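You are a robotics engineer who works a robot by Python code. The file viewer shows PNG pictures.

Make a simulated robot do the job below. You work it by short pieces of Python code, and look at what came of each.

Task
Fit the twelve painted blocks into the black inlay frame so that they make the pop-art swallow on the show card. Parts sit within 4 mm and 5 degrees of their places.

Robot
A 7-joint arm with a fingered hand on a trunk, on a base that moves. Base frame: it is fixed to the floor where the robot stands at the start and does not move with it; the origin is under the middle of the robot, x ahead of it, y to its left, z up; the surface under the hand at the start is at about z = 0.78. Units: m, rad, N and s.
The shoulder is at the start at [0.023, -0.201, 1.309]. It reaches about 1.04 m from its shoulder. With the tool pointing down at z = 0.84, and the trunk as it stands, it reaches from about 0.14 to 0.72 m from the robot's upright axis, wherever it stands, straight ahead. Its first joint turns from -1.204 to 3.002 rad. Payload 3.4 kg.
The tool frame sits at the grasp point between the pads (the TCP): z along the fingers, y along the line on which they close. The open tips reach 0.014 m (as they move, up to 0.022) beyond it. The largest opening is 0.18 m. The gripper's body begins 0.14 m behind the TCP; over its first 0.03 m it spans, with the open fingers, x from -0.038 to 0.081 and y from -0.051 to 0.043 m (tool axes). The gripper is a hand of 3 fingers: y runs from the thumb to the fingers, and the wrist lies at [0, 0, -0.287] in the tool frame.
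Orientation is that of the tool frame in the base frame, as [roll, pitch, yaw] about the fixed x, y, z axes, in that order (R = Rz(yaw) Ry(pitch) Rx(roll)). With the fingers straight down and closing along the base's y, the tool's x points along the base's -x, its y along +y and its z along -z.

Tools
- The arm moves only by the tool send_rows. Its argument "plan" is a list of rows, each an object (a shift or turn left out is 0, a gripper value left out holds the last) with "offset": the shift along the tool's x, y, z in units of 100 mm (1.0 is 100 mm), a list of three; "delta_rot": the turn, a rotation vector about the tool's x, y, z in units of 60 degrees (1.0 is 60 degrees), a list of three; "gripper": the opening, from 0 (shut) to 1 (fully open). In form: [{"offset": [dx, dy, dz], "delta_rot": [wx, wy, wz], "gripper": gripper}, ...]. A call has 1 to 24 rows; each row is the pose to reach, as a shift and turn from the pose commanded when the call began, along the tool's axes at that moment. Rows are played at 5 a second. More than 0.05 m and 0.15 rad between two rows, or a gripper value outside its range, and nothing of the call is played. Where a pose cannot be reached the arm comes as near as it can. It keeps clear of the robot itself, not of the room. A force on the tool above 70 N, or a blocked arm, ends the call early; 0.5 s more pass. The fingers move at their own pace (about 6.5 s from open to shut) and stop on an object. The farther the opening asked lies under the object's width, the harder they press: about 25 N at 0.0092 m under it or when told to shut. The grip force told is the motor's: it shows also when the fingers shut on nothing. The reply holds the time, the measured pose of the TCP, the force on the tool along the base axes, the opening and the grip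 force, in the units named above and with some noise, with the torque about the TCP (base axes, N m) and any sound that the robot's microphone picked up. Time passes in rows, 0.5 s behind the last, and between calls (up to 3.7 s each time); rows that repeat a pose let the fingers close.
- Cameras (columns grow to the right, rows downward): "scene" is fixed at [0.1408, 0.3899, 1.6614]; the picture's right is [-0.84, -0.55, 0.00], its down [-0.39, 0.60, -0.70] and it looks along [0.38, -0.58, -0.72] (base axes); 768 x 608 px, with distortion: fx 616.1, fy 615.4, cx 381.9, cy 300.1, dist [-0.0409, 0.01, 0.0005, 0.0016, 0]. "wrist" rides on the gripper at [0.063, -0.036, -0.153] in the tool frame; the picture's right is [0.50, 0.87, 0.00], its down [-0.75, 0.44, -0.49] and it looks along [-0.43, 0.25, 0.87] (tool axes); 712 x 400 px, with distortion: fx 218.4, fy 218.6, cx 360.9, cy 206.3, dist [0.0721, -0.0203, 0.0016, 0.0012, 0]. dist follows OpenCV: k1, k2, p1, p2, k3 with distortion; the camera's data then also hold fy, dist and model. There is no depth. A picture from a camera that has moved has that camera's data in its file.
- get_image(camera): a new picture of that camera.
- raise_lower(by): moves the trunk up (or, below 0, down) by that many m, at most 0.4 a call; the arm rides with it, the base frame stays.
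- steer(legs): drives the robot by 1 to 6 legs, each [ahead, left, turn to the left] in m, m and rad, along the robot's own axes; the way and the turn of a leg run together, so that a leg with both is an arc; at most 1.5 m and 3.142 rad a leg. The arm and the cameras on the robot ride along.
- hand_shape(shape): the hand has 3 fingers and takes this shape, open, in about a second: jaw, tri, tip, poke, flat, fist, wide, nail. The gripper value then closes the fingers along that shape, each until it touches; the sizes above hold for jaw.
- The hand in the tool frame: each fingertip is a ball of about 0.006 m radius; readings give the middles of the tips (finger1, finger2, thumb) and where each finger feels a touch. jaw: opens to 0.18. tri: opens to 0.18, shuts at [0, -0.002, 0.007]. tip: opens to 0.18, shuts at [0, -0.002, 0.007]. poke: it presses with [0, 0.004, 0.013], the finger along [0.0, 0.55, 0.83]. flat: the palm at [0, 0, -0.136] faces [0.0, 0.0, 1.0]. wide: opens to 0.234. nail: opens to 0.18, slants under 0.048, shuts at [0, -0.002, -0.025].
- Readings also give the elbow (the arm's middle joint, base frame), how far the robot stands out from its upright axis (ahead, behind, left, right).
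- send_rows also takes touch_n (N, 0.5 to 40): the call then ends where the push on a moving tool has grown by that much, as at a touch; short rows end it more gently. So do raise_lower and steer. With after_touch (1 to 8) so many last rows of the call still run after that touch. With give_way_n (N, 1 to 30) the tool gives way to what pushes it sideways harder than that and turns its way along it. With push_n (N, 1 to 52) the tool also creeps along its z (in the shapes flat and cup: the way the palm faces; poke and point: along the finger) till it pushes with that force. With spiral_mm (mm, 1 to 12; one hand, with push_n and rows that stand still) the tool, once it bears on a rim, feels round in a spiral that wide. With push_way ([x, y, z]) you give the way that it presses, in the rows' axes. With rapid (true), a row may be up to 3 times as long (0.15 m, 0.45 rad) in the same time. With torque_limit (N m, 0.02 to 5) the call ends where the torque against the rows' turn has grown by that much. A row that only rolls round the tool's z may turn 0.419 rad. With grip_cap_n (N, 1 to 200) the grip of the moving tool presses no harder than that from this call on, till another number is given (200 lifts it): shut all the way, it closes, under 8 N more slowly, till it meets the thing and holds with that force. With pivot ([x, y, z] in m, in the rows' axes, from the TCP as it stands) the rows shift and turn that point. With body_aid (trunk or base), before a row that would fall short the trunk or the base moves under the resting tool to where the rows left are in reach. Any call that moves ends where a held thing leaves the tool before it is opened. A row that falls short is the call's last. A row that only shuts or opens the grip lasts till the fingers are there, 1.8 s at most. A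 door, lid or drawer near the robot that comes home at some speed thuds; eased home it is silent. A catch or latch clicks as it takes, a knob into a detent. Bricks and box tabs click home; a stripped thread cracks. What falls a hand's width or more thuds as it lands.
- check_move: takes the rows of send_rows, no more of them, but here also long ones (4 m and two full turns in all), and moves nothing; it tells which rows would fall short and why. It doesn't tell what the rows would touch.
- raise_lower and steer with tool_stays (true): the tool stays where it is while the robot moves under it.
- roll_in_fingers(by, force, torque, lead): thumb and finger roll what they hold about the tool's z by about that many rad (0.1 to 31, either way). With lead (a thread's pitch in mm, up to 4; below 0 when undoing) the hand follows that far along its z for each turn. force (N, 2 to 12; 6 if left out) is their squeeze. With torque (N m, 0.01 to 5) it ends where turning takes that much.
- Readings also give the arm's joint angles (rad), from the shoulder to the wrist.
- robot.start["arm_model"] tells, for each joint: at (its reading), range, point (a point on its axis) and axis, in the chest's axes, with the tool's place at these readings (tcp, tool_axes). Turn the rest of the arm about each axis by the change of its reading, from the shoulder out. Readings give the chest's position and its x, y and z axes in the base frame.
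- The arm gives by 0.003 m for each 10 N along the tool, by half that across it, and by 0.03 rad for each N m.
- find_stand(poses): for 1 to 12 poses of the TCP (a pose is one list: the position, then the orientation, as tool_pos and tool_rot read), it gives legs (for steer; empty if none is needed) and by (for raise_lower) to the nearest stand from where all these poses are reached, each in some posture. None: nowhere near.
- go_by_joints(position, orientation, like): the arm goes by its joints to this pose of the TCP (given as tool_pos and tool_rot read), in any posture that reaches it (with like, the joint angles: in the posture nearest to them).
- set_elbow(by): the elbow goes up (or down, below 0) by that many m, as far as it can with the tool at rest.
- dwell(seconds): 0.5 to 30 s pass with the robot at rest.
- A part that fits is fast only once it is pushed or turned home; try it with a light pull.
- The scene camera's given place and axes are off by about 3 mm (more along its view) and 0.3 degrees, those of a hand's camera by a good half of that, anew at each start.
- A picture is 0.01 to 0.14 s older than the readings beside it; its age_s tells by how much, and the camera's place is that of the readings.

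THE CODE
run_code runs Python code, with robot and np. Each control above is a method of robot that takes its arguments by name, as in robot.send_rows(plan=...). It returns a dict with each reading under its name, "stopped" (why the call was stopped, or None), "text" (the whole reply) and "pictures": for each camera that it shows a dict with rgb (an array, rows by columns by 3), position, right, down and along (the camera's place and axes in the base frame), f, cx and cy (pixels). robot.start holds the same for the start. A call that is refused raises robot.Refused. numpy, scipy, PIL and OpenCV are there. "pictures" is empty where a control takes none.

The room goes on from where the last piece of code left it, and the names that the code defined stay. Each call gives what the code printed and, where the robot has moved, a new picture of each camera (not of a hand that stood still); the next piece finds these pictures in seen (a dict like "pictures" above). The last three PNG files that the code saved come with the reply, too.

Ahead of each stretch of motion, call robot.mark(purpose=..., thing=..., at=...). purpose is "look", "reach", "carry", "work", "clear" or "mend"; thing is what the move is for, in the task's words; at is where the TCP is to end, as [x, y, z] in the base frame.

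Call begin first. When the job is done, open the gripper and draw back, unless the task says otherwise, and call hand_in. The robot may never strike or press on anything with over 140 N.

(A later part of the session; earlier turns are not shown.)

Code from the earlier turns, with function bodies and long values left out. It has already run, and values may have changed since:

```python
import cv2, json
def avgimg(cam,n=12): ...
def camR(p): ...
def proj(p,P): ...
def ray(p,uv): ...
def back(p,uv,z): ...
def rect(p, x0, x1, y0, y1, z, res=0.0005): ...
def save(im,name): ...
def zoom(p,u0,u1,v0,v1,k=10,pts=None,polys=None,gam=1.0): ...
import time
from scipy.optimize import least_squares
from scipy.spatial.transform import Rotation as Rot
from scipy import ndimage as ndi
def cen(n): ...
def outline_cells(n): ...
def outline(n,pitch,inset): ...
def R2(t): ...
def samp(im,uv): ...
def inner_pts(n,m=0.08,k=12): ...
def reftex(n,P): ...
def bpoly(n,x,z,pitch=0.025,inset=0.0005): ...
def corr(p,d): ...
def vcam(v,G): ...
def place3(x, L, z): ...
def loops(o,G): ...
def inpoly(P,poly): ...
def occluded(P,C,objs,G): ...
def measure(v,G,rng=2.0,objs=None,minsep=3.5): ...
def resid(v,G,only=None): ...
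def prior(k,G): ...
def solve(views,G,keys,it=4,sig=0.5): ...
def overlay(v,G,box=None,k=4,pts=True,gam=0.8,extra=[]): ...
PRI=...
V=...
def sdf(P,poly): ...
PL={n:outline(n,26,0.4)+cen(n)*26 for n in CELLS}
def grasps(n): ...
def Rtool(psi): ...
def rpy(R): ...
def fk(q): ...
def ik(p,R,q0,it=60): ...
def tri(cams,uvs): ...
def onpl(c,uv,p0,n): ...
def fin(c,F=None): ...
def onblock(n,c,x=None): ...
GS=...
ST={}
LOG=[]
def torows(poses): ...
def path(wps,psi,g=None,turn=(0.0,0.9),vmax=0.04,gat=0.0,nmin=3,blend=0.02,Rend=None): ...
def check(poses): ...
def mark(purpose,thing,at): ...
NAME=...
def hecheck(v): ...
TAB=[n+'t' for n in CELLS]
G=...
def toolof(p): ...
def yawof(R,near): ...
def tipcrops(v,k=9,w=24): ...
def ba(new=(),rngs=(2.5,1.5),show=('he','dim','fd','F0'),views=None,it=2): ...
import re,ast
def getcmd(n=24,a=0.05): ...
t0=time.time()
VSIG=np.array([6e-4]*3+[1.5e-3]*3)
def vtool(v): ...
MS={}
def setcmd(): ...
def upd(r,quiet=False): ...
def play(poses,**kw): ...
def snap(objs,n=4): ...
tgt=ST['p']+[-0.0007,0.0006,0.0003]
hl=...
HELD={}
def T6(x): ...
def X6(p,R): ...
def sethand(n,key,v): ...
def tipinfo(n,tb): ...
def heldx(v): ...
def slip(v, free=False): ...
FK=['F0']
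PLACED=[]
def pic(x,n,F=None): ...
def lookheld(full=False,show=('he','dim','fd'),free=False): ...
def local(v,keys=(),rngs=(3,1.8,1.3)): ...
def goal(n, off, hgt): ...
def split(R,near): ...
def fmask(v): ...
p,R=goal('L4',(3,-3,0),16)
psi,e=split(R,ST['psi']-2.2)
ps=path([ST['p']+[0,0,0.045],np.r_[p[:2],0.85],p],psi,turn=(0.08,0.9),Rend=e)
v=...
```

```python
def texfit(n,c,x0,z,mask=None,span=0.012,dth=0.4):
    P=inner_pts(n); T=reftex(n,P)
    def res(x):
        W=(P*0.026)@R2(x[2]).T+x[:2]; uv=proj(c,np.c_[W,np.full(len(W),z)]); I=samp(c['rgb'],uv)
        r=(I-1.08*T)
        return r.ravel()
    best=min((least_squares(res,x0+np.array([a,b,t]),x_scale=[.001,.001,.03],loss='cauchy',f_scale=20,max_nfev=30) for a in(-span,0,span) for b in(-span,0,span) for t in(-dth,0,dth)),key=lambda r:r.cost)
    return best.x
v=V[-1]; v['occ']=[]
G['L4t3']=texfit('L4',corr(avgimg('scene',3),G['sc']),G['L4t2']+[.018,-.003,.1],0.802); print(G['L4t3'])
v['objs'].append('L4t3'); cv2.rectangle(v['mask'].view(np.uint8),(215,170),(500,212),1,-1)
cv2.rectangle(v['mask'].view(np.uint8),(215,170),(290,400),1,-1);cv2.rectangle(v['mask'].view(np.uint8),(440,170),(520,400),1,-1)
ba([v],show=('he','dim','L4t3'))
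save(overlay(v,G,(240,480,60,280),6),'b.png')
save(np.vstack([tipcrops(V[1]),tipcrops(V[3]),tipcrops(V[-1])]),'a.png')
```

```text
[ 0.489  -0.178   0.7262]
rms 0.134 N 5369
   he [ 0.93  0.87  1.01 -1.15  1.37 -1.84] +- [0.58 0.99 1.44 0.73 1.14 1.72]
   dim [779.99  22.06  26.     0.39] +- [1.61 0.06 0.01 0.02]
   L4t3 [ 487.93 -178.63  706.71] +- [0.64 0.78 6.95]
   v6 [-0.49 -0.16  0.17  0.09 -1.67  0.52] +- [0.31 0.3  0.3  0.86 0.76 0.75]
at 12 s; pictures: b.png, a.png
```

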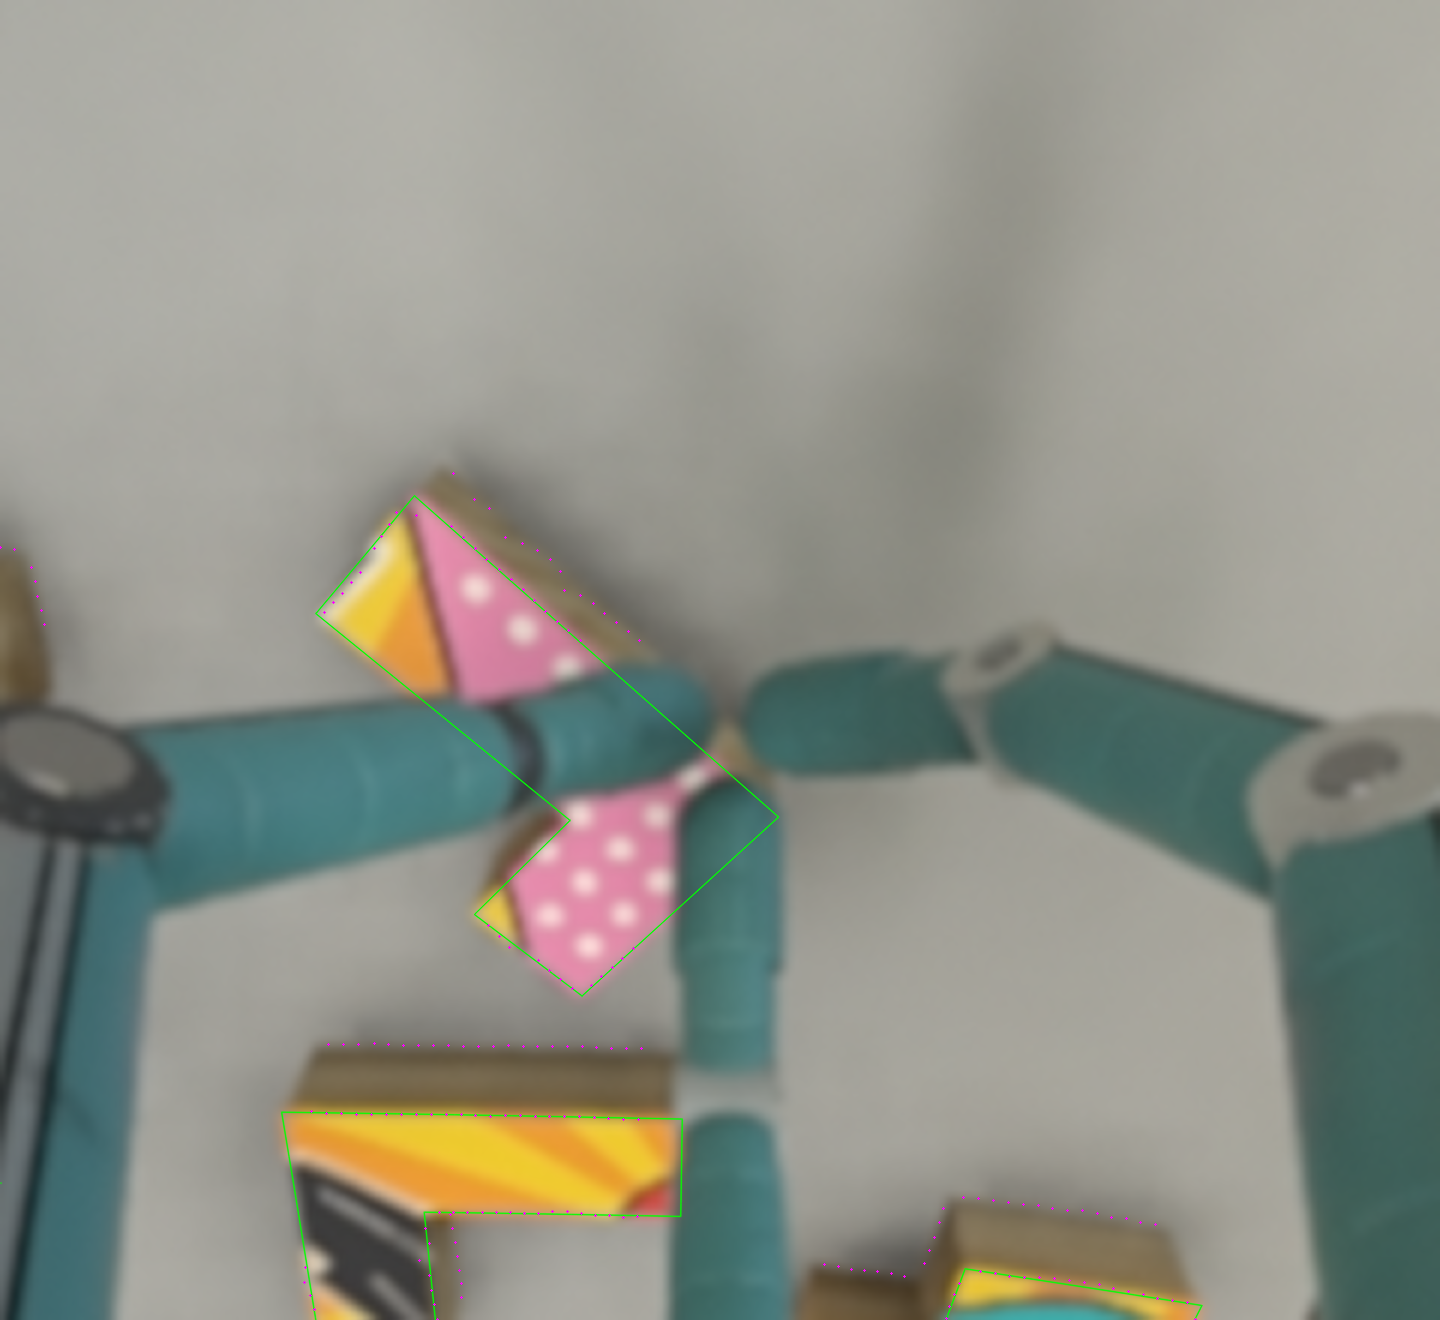

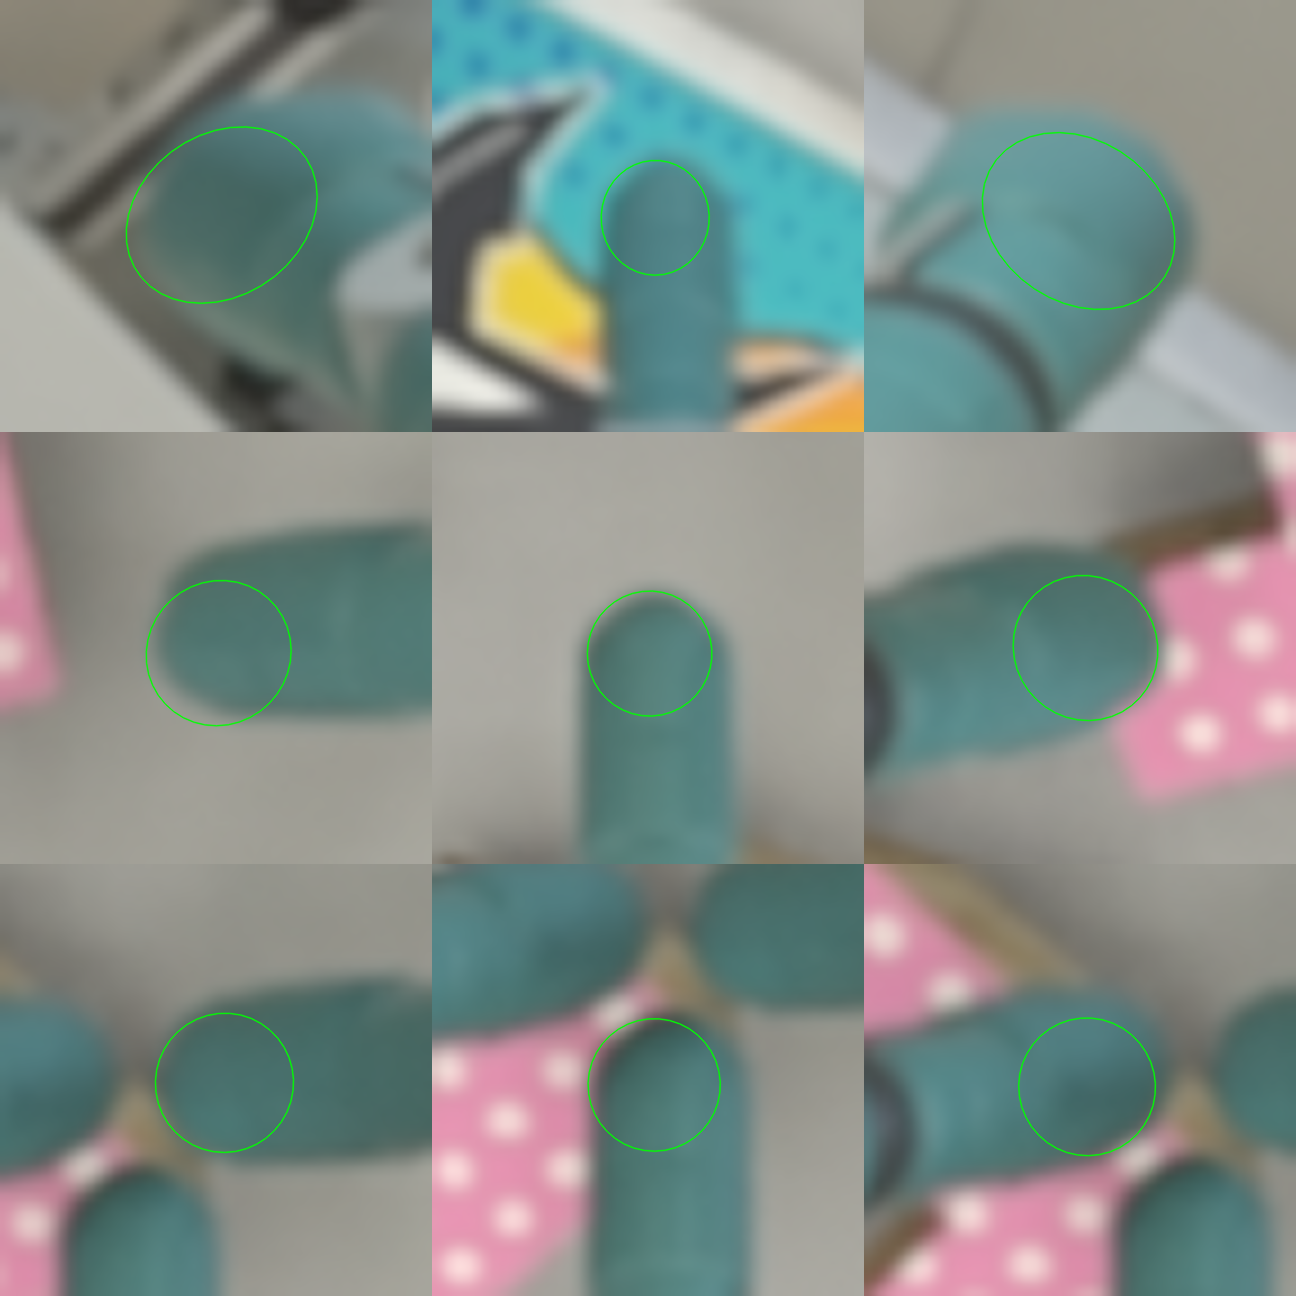

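```python
n='L4'; x=G['L4t3']; c=onblock(n,GS[n][1],x); psi=x[2]+np.radians(45)
tgt=np.r_[c,G['dim'][0]+0.022+0.007-0.009]
mark('mend',NAME[n],tgt)
play(path([tgt+[0,0,0.028],tgt],psi,g=0.27,turn=(0,0.6),vmax=0.009))
v=snap(['F0','L4t3']+TAB); ba([v],show=('he','dim','L4t3')); tipinfo(n,sethand(n,'L4t3',v)); print(vtool(v)[0],onblock(n,GS[n][1],G['L4t3']))
```

```text
t: 14.0 | tool_pos: [0.4754, -0.1691, 0.8003] | tool_rot: [3.14, 0.004, -1.651] | wrist_force: [-0.8, 0.0, 0.1] | torque: [-0.02, 0.02, -0.01] | opening: 0.0479 | grasp_force: 0.0 | fingertips: [[0.0258, 0.0148, 0.0074], [-0.0271, 0.0157, 0.0069], [0.0003, -0.0318, 0.0074]] | joint angles: [0.628, 0.922, -1.241, 2.304, 0.86, -1.583, -1.78] | meas-cmd [ 1.  -0.8  0.3] [ 4.  1. -2.] | stopped: None
cam-tool minus reading mm [-1.81  2.09 -0.7 ] rot mrad [ 1.5 -0.4 -0.9]
rms 0.142 N 6120
   he [ 1.04  0.92  1.05 -1.13  1.23 -1.96] +- [0.54 0.96 1.43 0.68 1.09 1.68]
   dim [780.26  22.04  26.     0.4 ] +- [1.6  0.05 0.01 0.02]
   L4t3 [ 487.82 -178.75  703.98] +- [0.57 0.7  3.02]
   v7 [ 0.85 -1.18 -0.57 -0.81  0.84 -0.4 ] +- [0.33 0.33 0.27 0.73 0.74 0.71]
tips in block (picture mm) [[-116.6, 54.5, -10.8], [-79.8, 92.5, -10.0], [-65.6, 39.5, -10.7]] dist [13.  14.9 12.8]
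[ 0.4744 -0.1682  0.799 ] [ 0.4743 -0.1684]
at 14 s; pictures: scene, wrist
```

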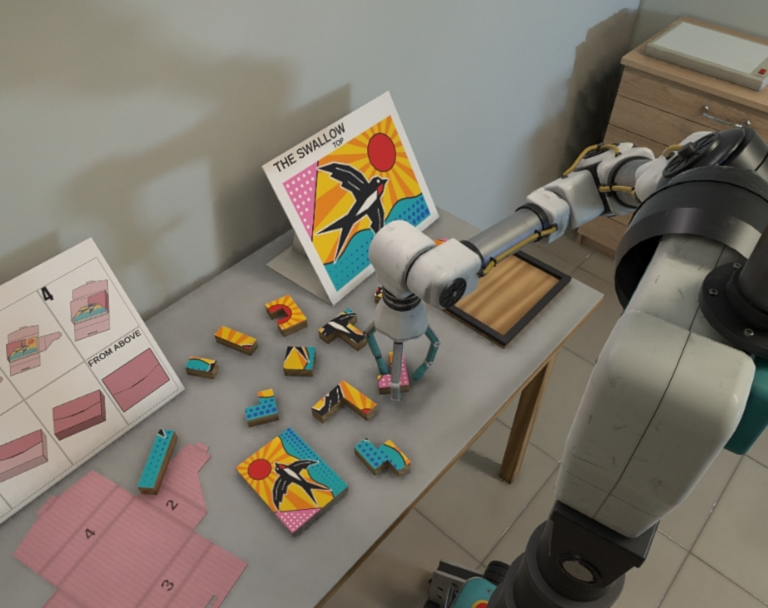

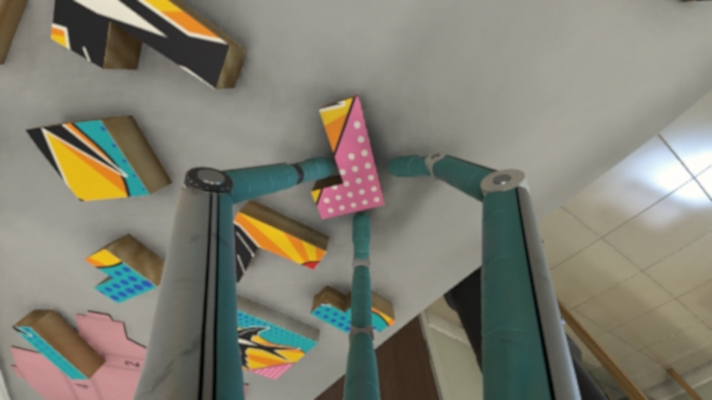

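```python
mark('mend',NAME[n],ST['p']+[0,0,0.012])
play([(ST['p']+[0,0,0.001],ST['R'],0.12),(ST['p']+[0,0,0.001],ST['R'],0.115)],grip_cap_n=4)
G['L4t4']=G['L4t3'].copy()
v=snap(['F0','L4t4']+TAB); local(v,['L4t4']); print(G['L4t4']-G['L4t3']); tipinfo(n,sethand(n,'L4t4',v))
if ST['grasp_force']>3:
    play(path([ST['p']+[0,0,0.012]],ST['psi'],vmax=0.005)); v=lookheld()
```

```text
t: 14.9 | tool_pos: [0.4746, -0.1687, 0.8005] | tool_rot: [3.14, 0.006, -1.651] | wrist_force: [-0.7, 0.1, 0.3] | torque: [0.0, 0.0, -0.02] | opening: 0.032 | grasp_force: 4.0 | fingertips: [[0.0187, 0.0108, 0.0072], [-0.0181, 0.0113, 0.0068], [0.0005, -0.0215, 0.0072]] | touch: [[0.0146, 0.0074, 0.0062], [-0.0135, 0.008, 0.0063], [-0.0004, -0.0168, 0.0069]] | joint angles: [0.628, 0.922, -1.239, 2.306, 0.86, -1.585, -1.78] | meas-cmd [ 0.2 -0.4 -0.5] [ 6.  1. -2.] | stopped: None
cam-tool minus reading mm [1.35 0.61 0.26] rot mrad [-1.7 -2.  -0.9]
local rms 0.149 N 778 [-1.14 -0.16 -0.84 -0.84  2.8  -0.13] +- [0.06 0.06 0.08 0.33 0.42 0.39]
[-0.0007 -0.      0.0066]
tips in block (picture mm) [[-107.9, 56.1, -9.6], [-82.1, 82.3, -9.1], [-72.2, 45.9, -9.6]] dist [4.3 4.7 6.2]
t: 15.9 | tool_pos: [0.4752, -0.1684, 0.8119] | tool_rot: [3.14, 0.004, -1.651] | wrist_force: [0.4, 0.5, 0.2] | torque: [0.01, 0.0, -0.01] | opening: 0.032 | grasp_force: 4.3 | fingertips: [[0.0187, 0.0108, 0.0072], [-0.0181, 0.0113, 0.0068], [0.0005, -0.0215, 0.0072]] | touch: [[0.0153, 0.0066, 0.0078], [-0.0142, 0.007, 0.0074], [-0.0003, -0.0173, 0.0072]] | joint angles: [0.642, 0.929, -1.229, 2.33, 0.883, -1.606, -1.77] | meas-cmd [ 0.8 -0.1 -1.1] [ 4.  1. -2.] | stopped: None
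cam-tool minus reading mm [-2.45  1.14 -0.96] rot mrad [ 0.4  0.  -1.5]
local rms 0.156 N 681 [ 1.32 -0.99  1.04 -1.8  -0.04  0.24] +- [0.07 0.07 0.09 0.36 0.46 0.43]
slip mm/mrad [ 0.09 -0.01 -0.01 -0.07  0.48 -5.65] res 1.4 free [ 0.09 -0.01 -0.03  0.92  2.36 -5.6 ]
held off place (a,b mm, deg) [-217.49  -33.49  139.21] bottom over floor 4.1 tilt [-1.2 -0.3] vis-cmd [-0.33  0.1  -1.01]
at 16 s; pictures: scene, wrist, b.png
```

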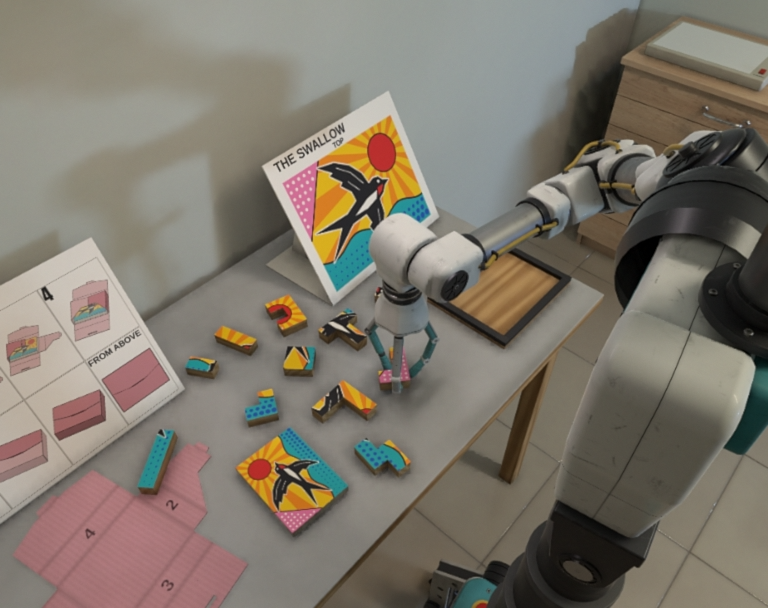

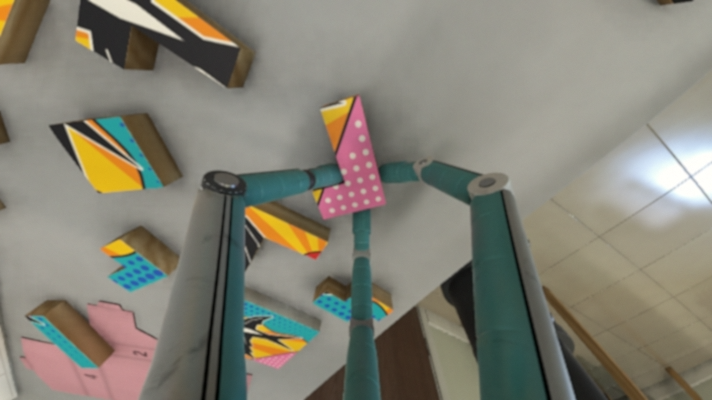

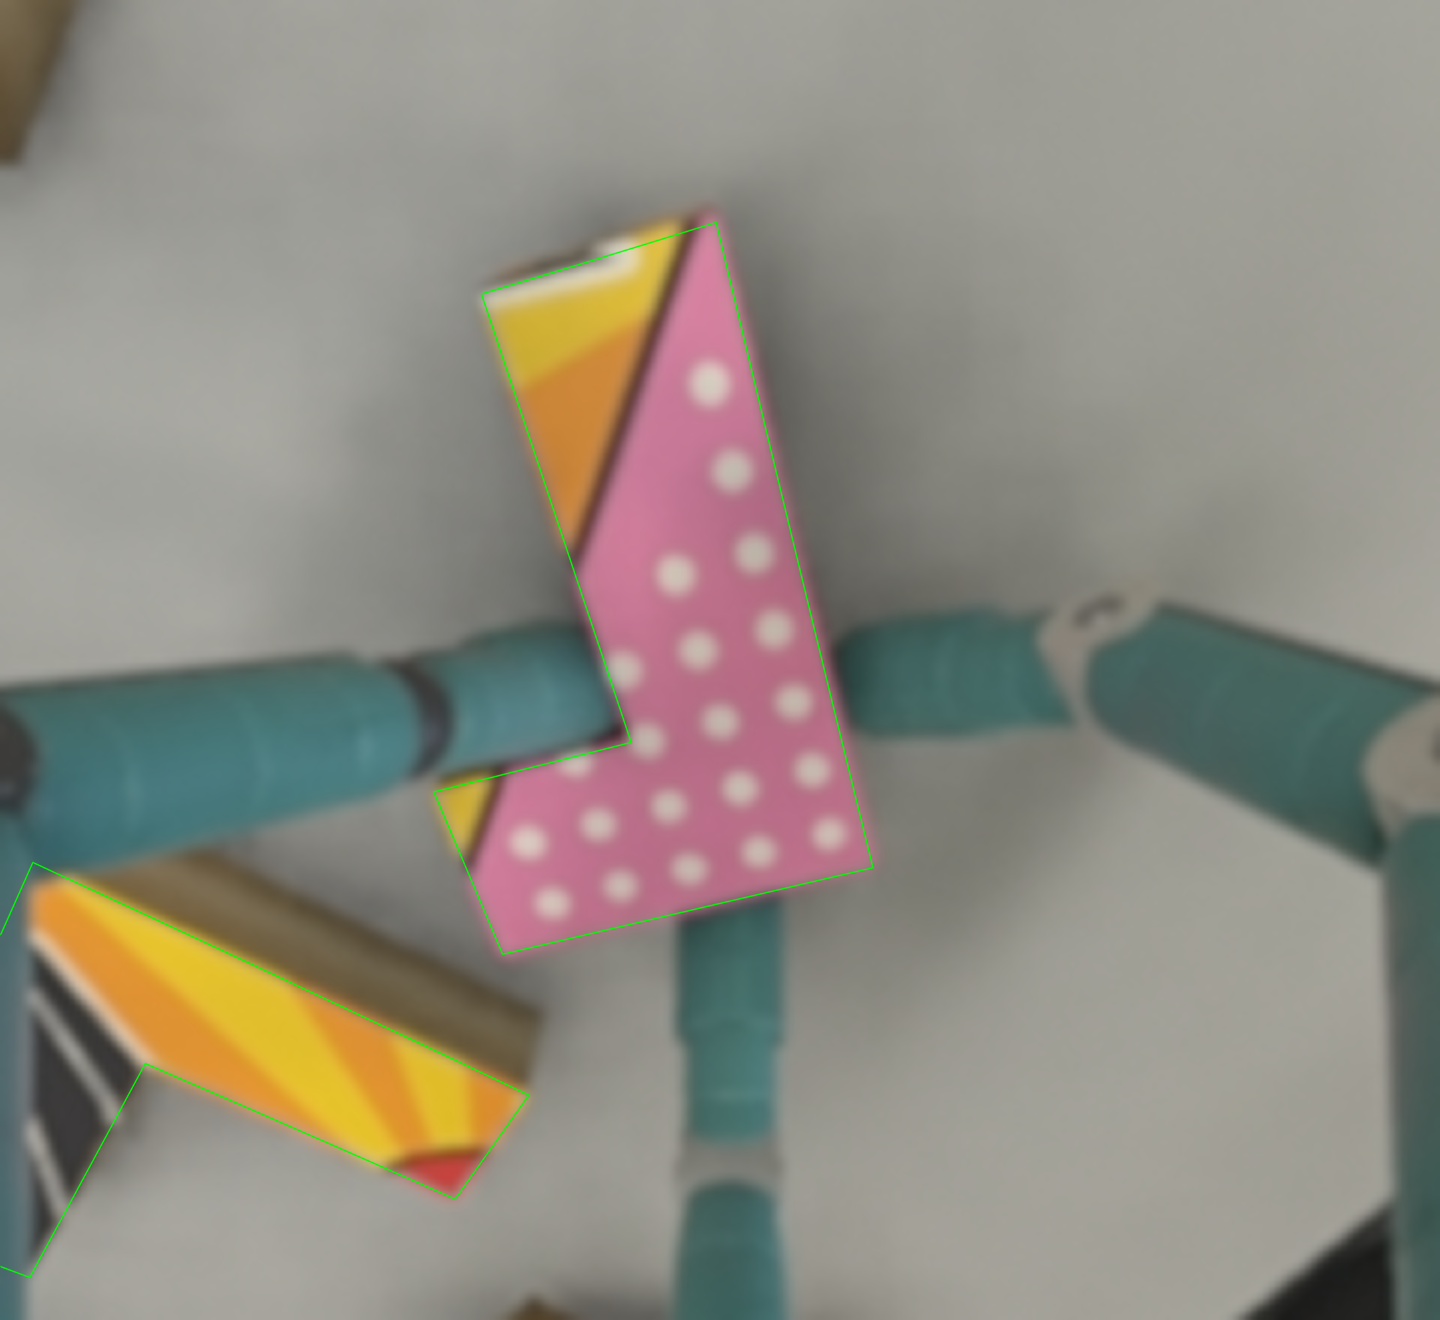

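```python
p,R=goal('L4',(2,-2,0),14); psi,e=split(R,ST['psi']-2.4); print(p,np.degrees(psi),e)
ps=path([np.r_[ST['p'][:2]+[0,-0.01],0.838],np.r_[p[:2],0.838],p],psi,turn=(0.03,0.92),Rend=e)
if 'every row' in check(ps):
    mark('carry',NAME['L4'],goal('L4',(0,0,0),4)[0]); r=play(ps)
    if not r['stopped']: v=lookheld(True)
```

```text
[ 0.5002 -0.4003  0.8219] -53.87029020471817 [-0.002  -0.0038 -0.    ]
22 rows; every row is in reach
fingertips at the last pose, as now bent (base frame): [[0.499, -0.379, 0.814], [0.52, -0.408, 0.814], [0.483, -0.412, 0.814]]
t: 20.6 | tool_pos: [0.5001, -0.3996, 0.82] | tool_rot: [-3.141, -0.004, 2.205] | wrist_force: [0.0, 0.6, -0.2] | torque: [-0.01, 0.01, -0.02] | opening: 0.0314 | grasp_force: 4.3 | fingertips: [[0.0183, 0.0099, 0.0072], [-0.0173, 0.0101, 0.0073], [0.0005, -0.0215, 0.0072]] | touch: [[0.016, 0.0068, 0.007], [-0.0152, 0.0067, 0.0073], [-0.0001, -0.018, 0.007]] | joint angles: [0.34, 1.335, -0.792, 2.143, 1.122, -1.33, 0.124] | meas-cmd [-0.1  0.7 -1.9] [5. 7. 4.] | stopped: None
cam-tool minus reading mm [-0.11 -1.5  -0.13] rot mrad [-3.3 -0.6 -2.6]
rms 0.140 N 8750
   he [ 0.48  1.36  1.61 -0.9   0.18 -0.9 ] +- [0.33 0.83 1.39 0.55 0.87 1.41]
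   dim [780.04  22.01  26.     0.4 ] +- [1.59 0.04 0.01 0.01]
   fd [104.18  78.28  14.12  18.88   8.21] +- [0.11 0.09 0.07 0.21 0.23]
   F0 [  428.9   -474.53 -1723.07] +- [0.39 0.33 1.63]
   v10 [-0.25  0.17  0.48 -1.07 -1.38  1.04] +- [0.47 0.5  0.23 0.73 0.7  0.62]
slip mm/mrad [ 0.69 -0.25 -0.08 -5.73  4.44 -0.09] res 18.3 free [  0.6   -0.39   0.68 -32.54  11.67   0.11]
held off place (a,b mm, deg) [ 4.88 -2.33  0.42] bottom over floor 12.2 tilt [5.6 9.4] vis-cmd [-0.44 -0.66 -1.54]
at 21 s; pictures: scene, wrist, b.png
```

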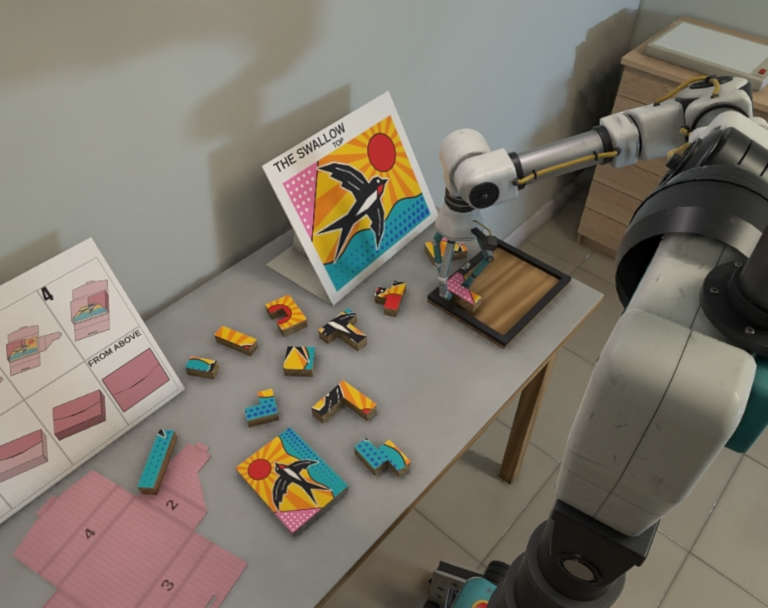

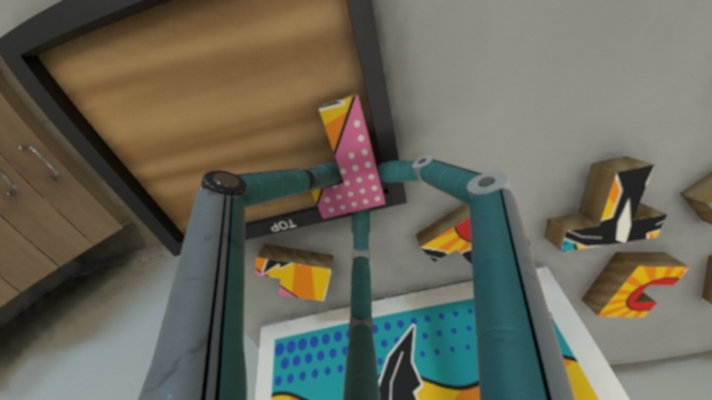

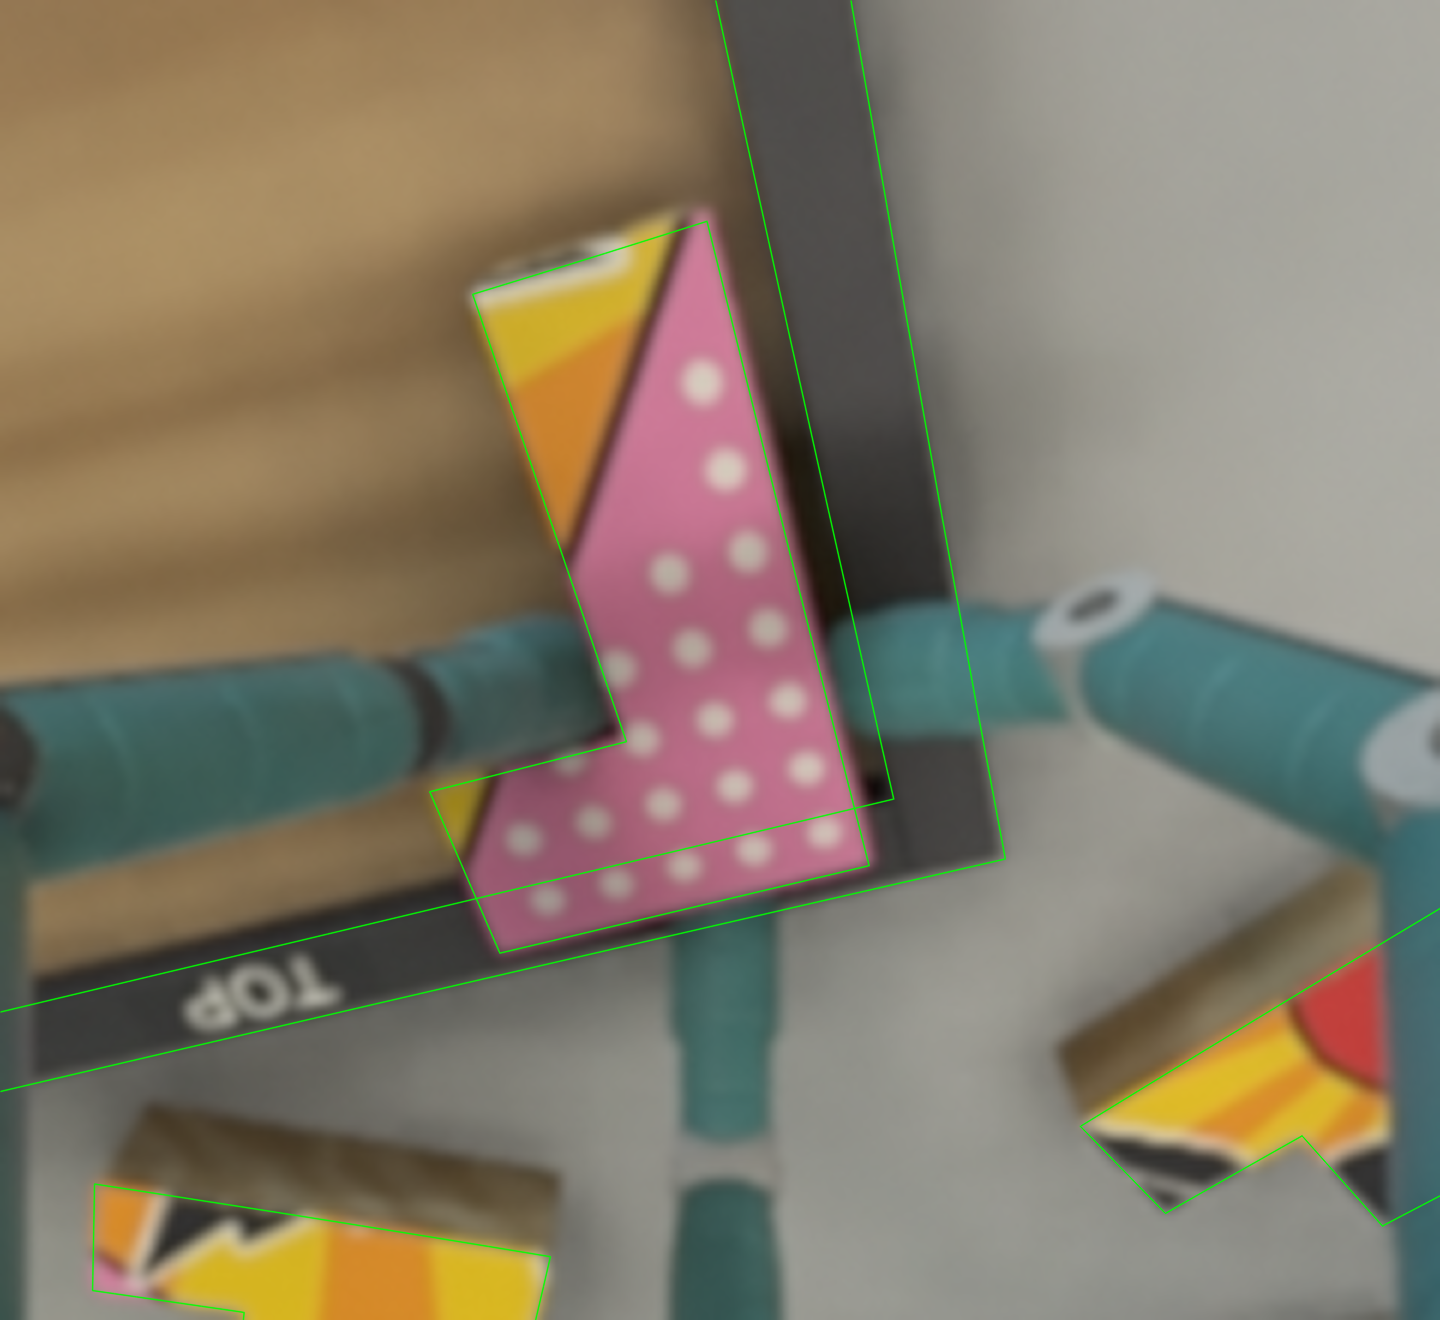

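```python
hl2=r'''
def hp(im):
    l=np.log(im+12); return l-ndi.gaussian_filter(l,(2.0,2.0,0))
def slip(v,free=False):
    n=HELD['n']; v0=HELD['v']; P=inner_pts(n,0.11,24); L=np.c_[P*0.026,np.zeros(len(P))]
    c=vcam(v0,G); t,Rt=vtool(v0)
    f=lambda d:proj(c,t+(HELD['p']+(L@Rot.from_rotvec(d[3:]).as_matrix().T+d[:3])@HELD['R'].T)@Rt.T)
    uv=f(np.zeros(6)); i=uv.round().astype(int); ok=~v0['mask'][i[:,1],i[:,0]]
    Q=L[ok]; W=np.exp(-0.5*((Q[:,None]-Q[None])**2).sum(-1)/0.004**2); W/=W.sum(1)[:,None]
    A=np.log(samp(v0['p']['rgb'],uv[ok])+15)
    sg=np.array([2,2,2,30,30,30] if free else [1,1,.15,4,4,30])
    def res(d):
        D=np.log(samp(v['p']['rgb'],f(d/1000)[ok])+15)-A; return np.r_[((D-W@D)/0.15).ravel(),d/sg]
    r=least_squares(res,np.full(6,1e-1),jac=lambda d:np.array([(res(d+e)-res(d-e))/(2*e.sum()) for e in np.diag([.1,.1,.1,2,2,2])]).T)
    return r.x/1000,np.std(r.fun)*15
def step(n,off,hgt,v=None,tilt=True):
    # commanded pose that takes the held block from where it is seen to off/hgt
    v=v or V[-1]; t,Rt=vtool(v); p,R=goal(n,off,hgt); d=Rot.from_matrix(R@Rt.T).as_rotvec()
    return v['cp']+p-t,Rot.from_rotvec(d).as_matrix()@v['cR']
def lin(a,b,k,g=None):
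    d=Rot.from_matrix(b[1]@a[1].T).as_rotvec()
    return [(a[0]+(b[0]-a[0])*t,Rot.from_rotvec(d*t).as_matrix()@a[1],g) for t in np.arange(1,k+1)/k]
def cur(): return ST['p'],ST['R']
'''
exec(hl2)
v=V[-1]; sethand(n,HELD['key'],HELD['v']); d,e=slip(v); print(d*1000,e,slip(v,True)[0]*1000)
HELD['p']=HELD['p']+HELD['R']@d[:3]; HELD['R']=HELD['R']@Rot.from_rotvec(d[3:]).as_matrix(); print(pic(heldx(v),n),heldx(v))
a=step(n,(2,-1.5,0),7.5); b=step(n,(0,0,0),6.2)
mark('carry',NAME[n],b[0])
play(lin(cur(),a,2)+lin(a,b,2)); v=lookheld(True)
```

```text
[ 0.7196 -0.3774 -0.1094 -2.6273  4.4899 -3.457 ] 2.3816873571498793 [ 0.7728 -0.3001 -0.4055  3.1437 18.7309 -3.1287]
[ 4.9029 -2.4579  0.2227] [ 0.4835 -0.4024 -1.7192  0.8225  0.0053  0.0063]
t: 21.8 | tool_pos: [0.5044, -0.3965, 0.8145] | tool_rot: [3.141, 0.007, 2.195] | wrist_force: [0.7, 0.0, 0.5] | torque: [0.0, -0.01, -0.01] | opening: 0.0312 | grasp_force: 4.4 | fingertips: [[0.0183, 0.0099, 0.0072], [-0.0173, 0.0101, 0.0073], [0.0005, -0.0215, 0.0072]] | touch: [[0.0151, 0.0066, 0.0063], [-0.0149, 0.0067, 0.0069], [-0.0002, -0.018, 0.0074]] | joint angles: [0.342, 1.312, -0.801, 2.136, 1.094, -1.339, 0.143] | meas-cmd [ 1.  -0.6 -1.5] [ 2.  5. -3.] | stopped: None
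cam-tool minus reading mm [-0.96 -0.59  0.53] rot mrad [-1.3 -0.4 -0.9]
rms 0.138 N 9895
   he [ 0.33  1.16  1.45 -0.76  0.52 -0.95] +- [0.27 0.82 1.38 0.52 0.82 1.35]
   dim [780.11  22.    26.     0.4 ] +- [1.58 0.04 0.01 0.01]
   fd [104.24  78.28  14.09  18.92   8.2 ] +- [0.11 0.08 0.05 0.2  0.21]
   F0 [  429.05  -474.7  -1723.96] +- [0.34 0.28 1.53]
   v11 [-0.21  0.4  -0.64 -1.31  0.77  0.99] +- [0.37 0.38 0.21 0.66 0.66 0.56]
slip mm/mrad [ 0.7  -0.39 -0.1  -2.74  4.18 -4.4 ] res 2.3 free [ 0.75 -0.32 -0.35  1.39 17.21 -4.05]
held off place (a,b mm, deg) [-0.03 -0.23 -0.27] bottom over floor 6.2 tilt [-1.6  1.4] vis-cmd [-0.14 -0.83 -1.58]
at 22 s; pictures: scene, wrist, b.png
```

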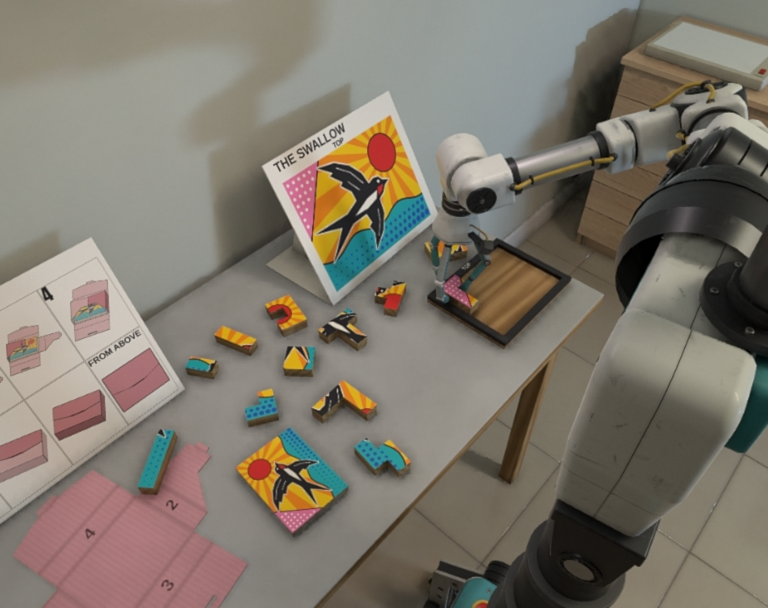

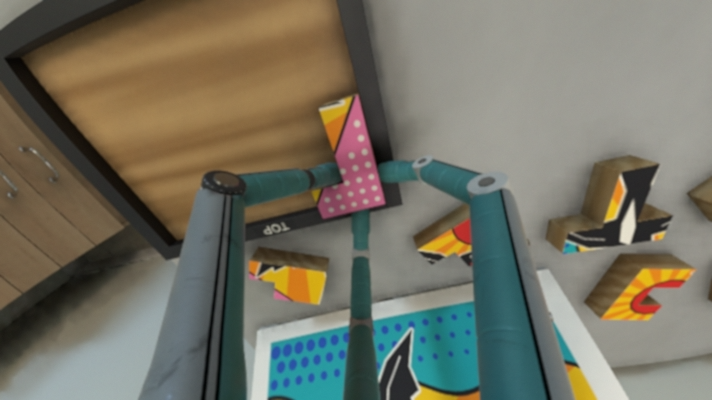

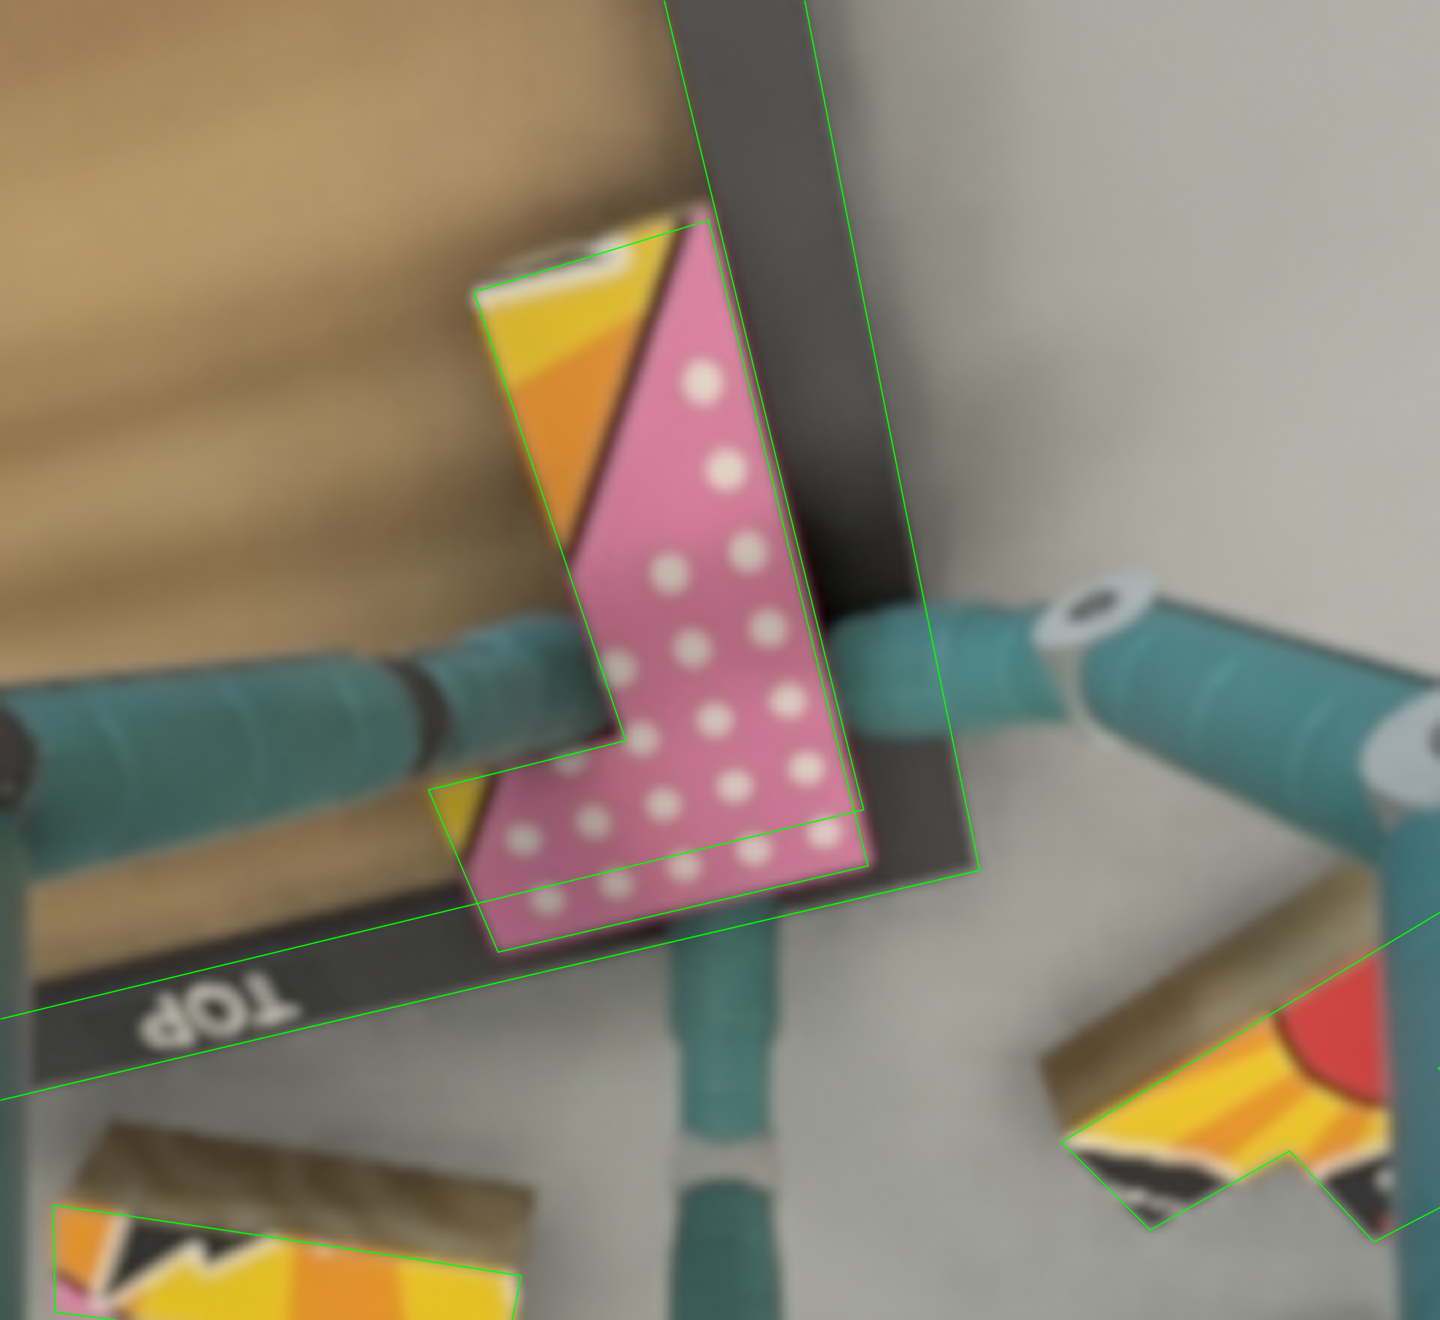

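```python
b=step(n,(-0.4,0.5,0),5.0)
mark('carry',NAME[n],b[0])
play(lin(cur(),b,1)+[(b[0],b[1],None),(b[0],b[1],0.235)])
def placed(n,full=False,refit=False):
    F=G[FK[0]]; k=n+'f%d'%len(V); G[k]=np.r_[fin(cen(n)*26,F),F[2]]; new=[k]
    if refit:
        for i,o in enumerate(PLACED): k2=o[:3]+'%d'%len(V); G[k2]=G[o].copy(); PRI[k2]=(G[o].copy(),np.array([3e-4,3e-4,6e-3])); PLACED[i]=k2; new.append(k2)
    PLACED.append(k); v=snap(FK+TAB+PLACED)
    sd=local(v,new)
    if full: ba([v],(1.3,),show=('he','dim','fd',FK[0]))
    for o in PLACED: print(o,pic(G[o],o[:2]).round(2),(sd[o]*[1000,1000,57.3]).round(2) if o in sd else '',len(v['M'].get(o,[])))
    save(overlay(v,G,(240,480,60,280),6),'b.png'); return v
v=placed(n,True)
```

```text
t: 23.4 | tool_pos: [0.504, -0.3964, 0.8138] | tool_rot: [3.134, 0.005, 2.204] | wrist_force: [-1.0, 0.1, -0.8] | mean force: [-0.16, 0.06, -0.08] | torque: [0.05, 0.01, 0.01] | opening: 0.0421 | grasp_force: 0.0 | fingertips: [[0.0241, 0.0129, 0.0067], [-0.0231, 0.0131, 0.007], [0.0006, -0.0272, 0.0068]] | joint angles: [0.337, 1.316, -0.799, 2.136, 1.094, -1.325, 0.134] | meas-cmd [-0.1 -0.9 -1. ] [6. 2. 2.] | stopped: None
cam-tool minus reading mm [ 0.62 -0.49  0.13] rot mrad [-1.8 -1.2 -1. ]
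local rms 0.124 N 1207 [-0.77  0.69 -0.33 -0.96 -0.26  0.68] +- [0.05 0.04 0.03 0.32 0.4  0.19]
rms 0.134 N 11101
   he [ 0.35  1.03  1.35 -0.54  0.72 -0.97] +- [0.25 0.81 1.38 0.5  0.8  1.32]
   dim [780.16  22.    26.     0.39] +- [1.58 0.04 0.01 0.01]
   fd [104.26  78.27  14.11  18.93   8.2 ] +- [0.1  0.08 0.05 0.19 0.19]
   F0 [  429.04  -474.79 -1724.3 ] +- [0.32 0.25 1.49]
   v12 [-0.62  0.56 -0.31 -0.9  -0.19  0.56] +- [0.32 0.32 0.2  0.62 0.63 0.52]
L4f12 [-0.61 -0.59 -0.01] [0.11 0.1  0.16] 57
at 23 s; pictures: scene, wrist, b.png
```

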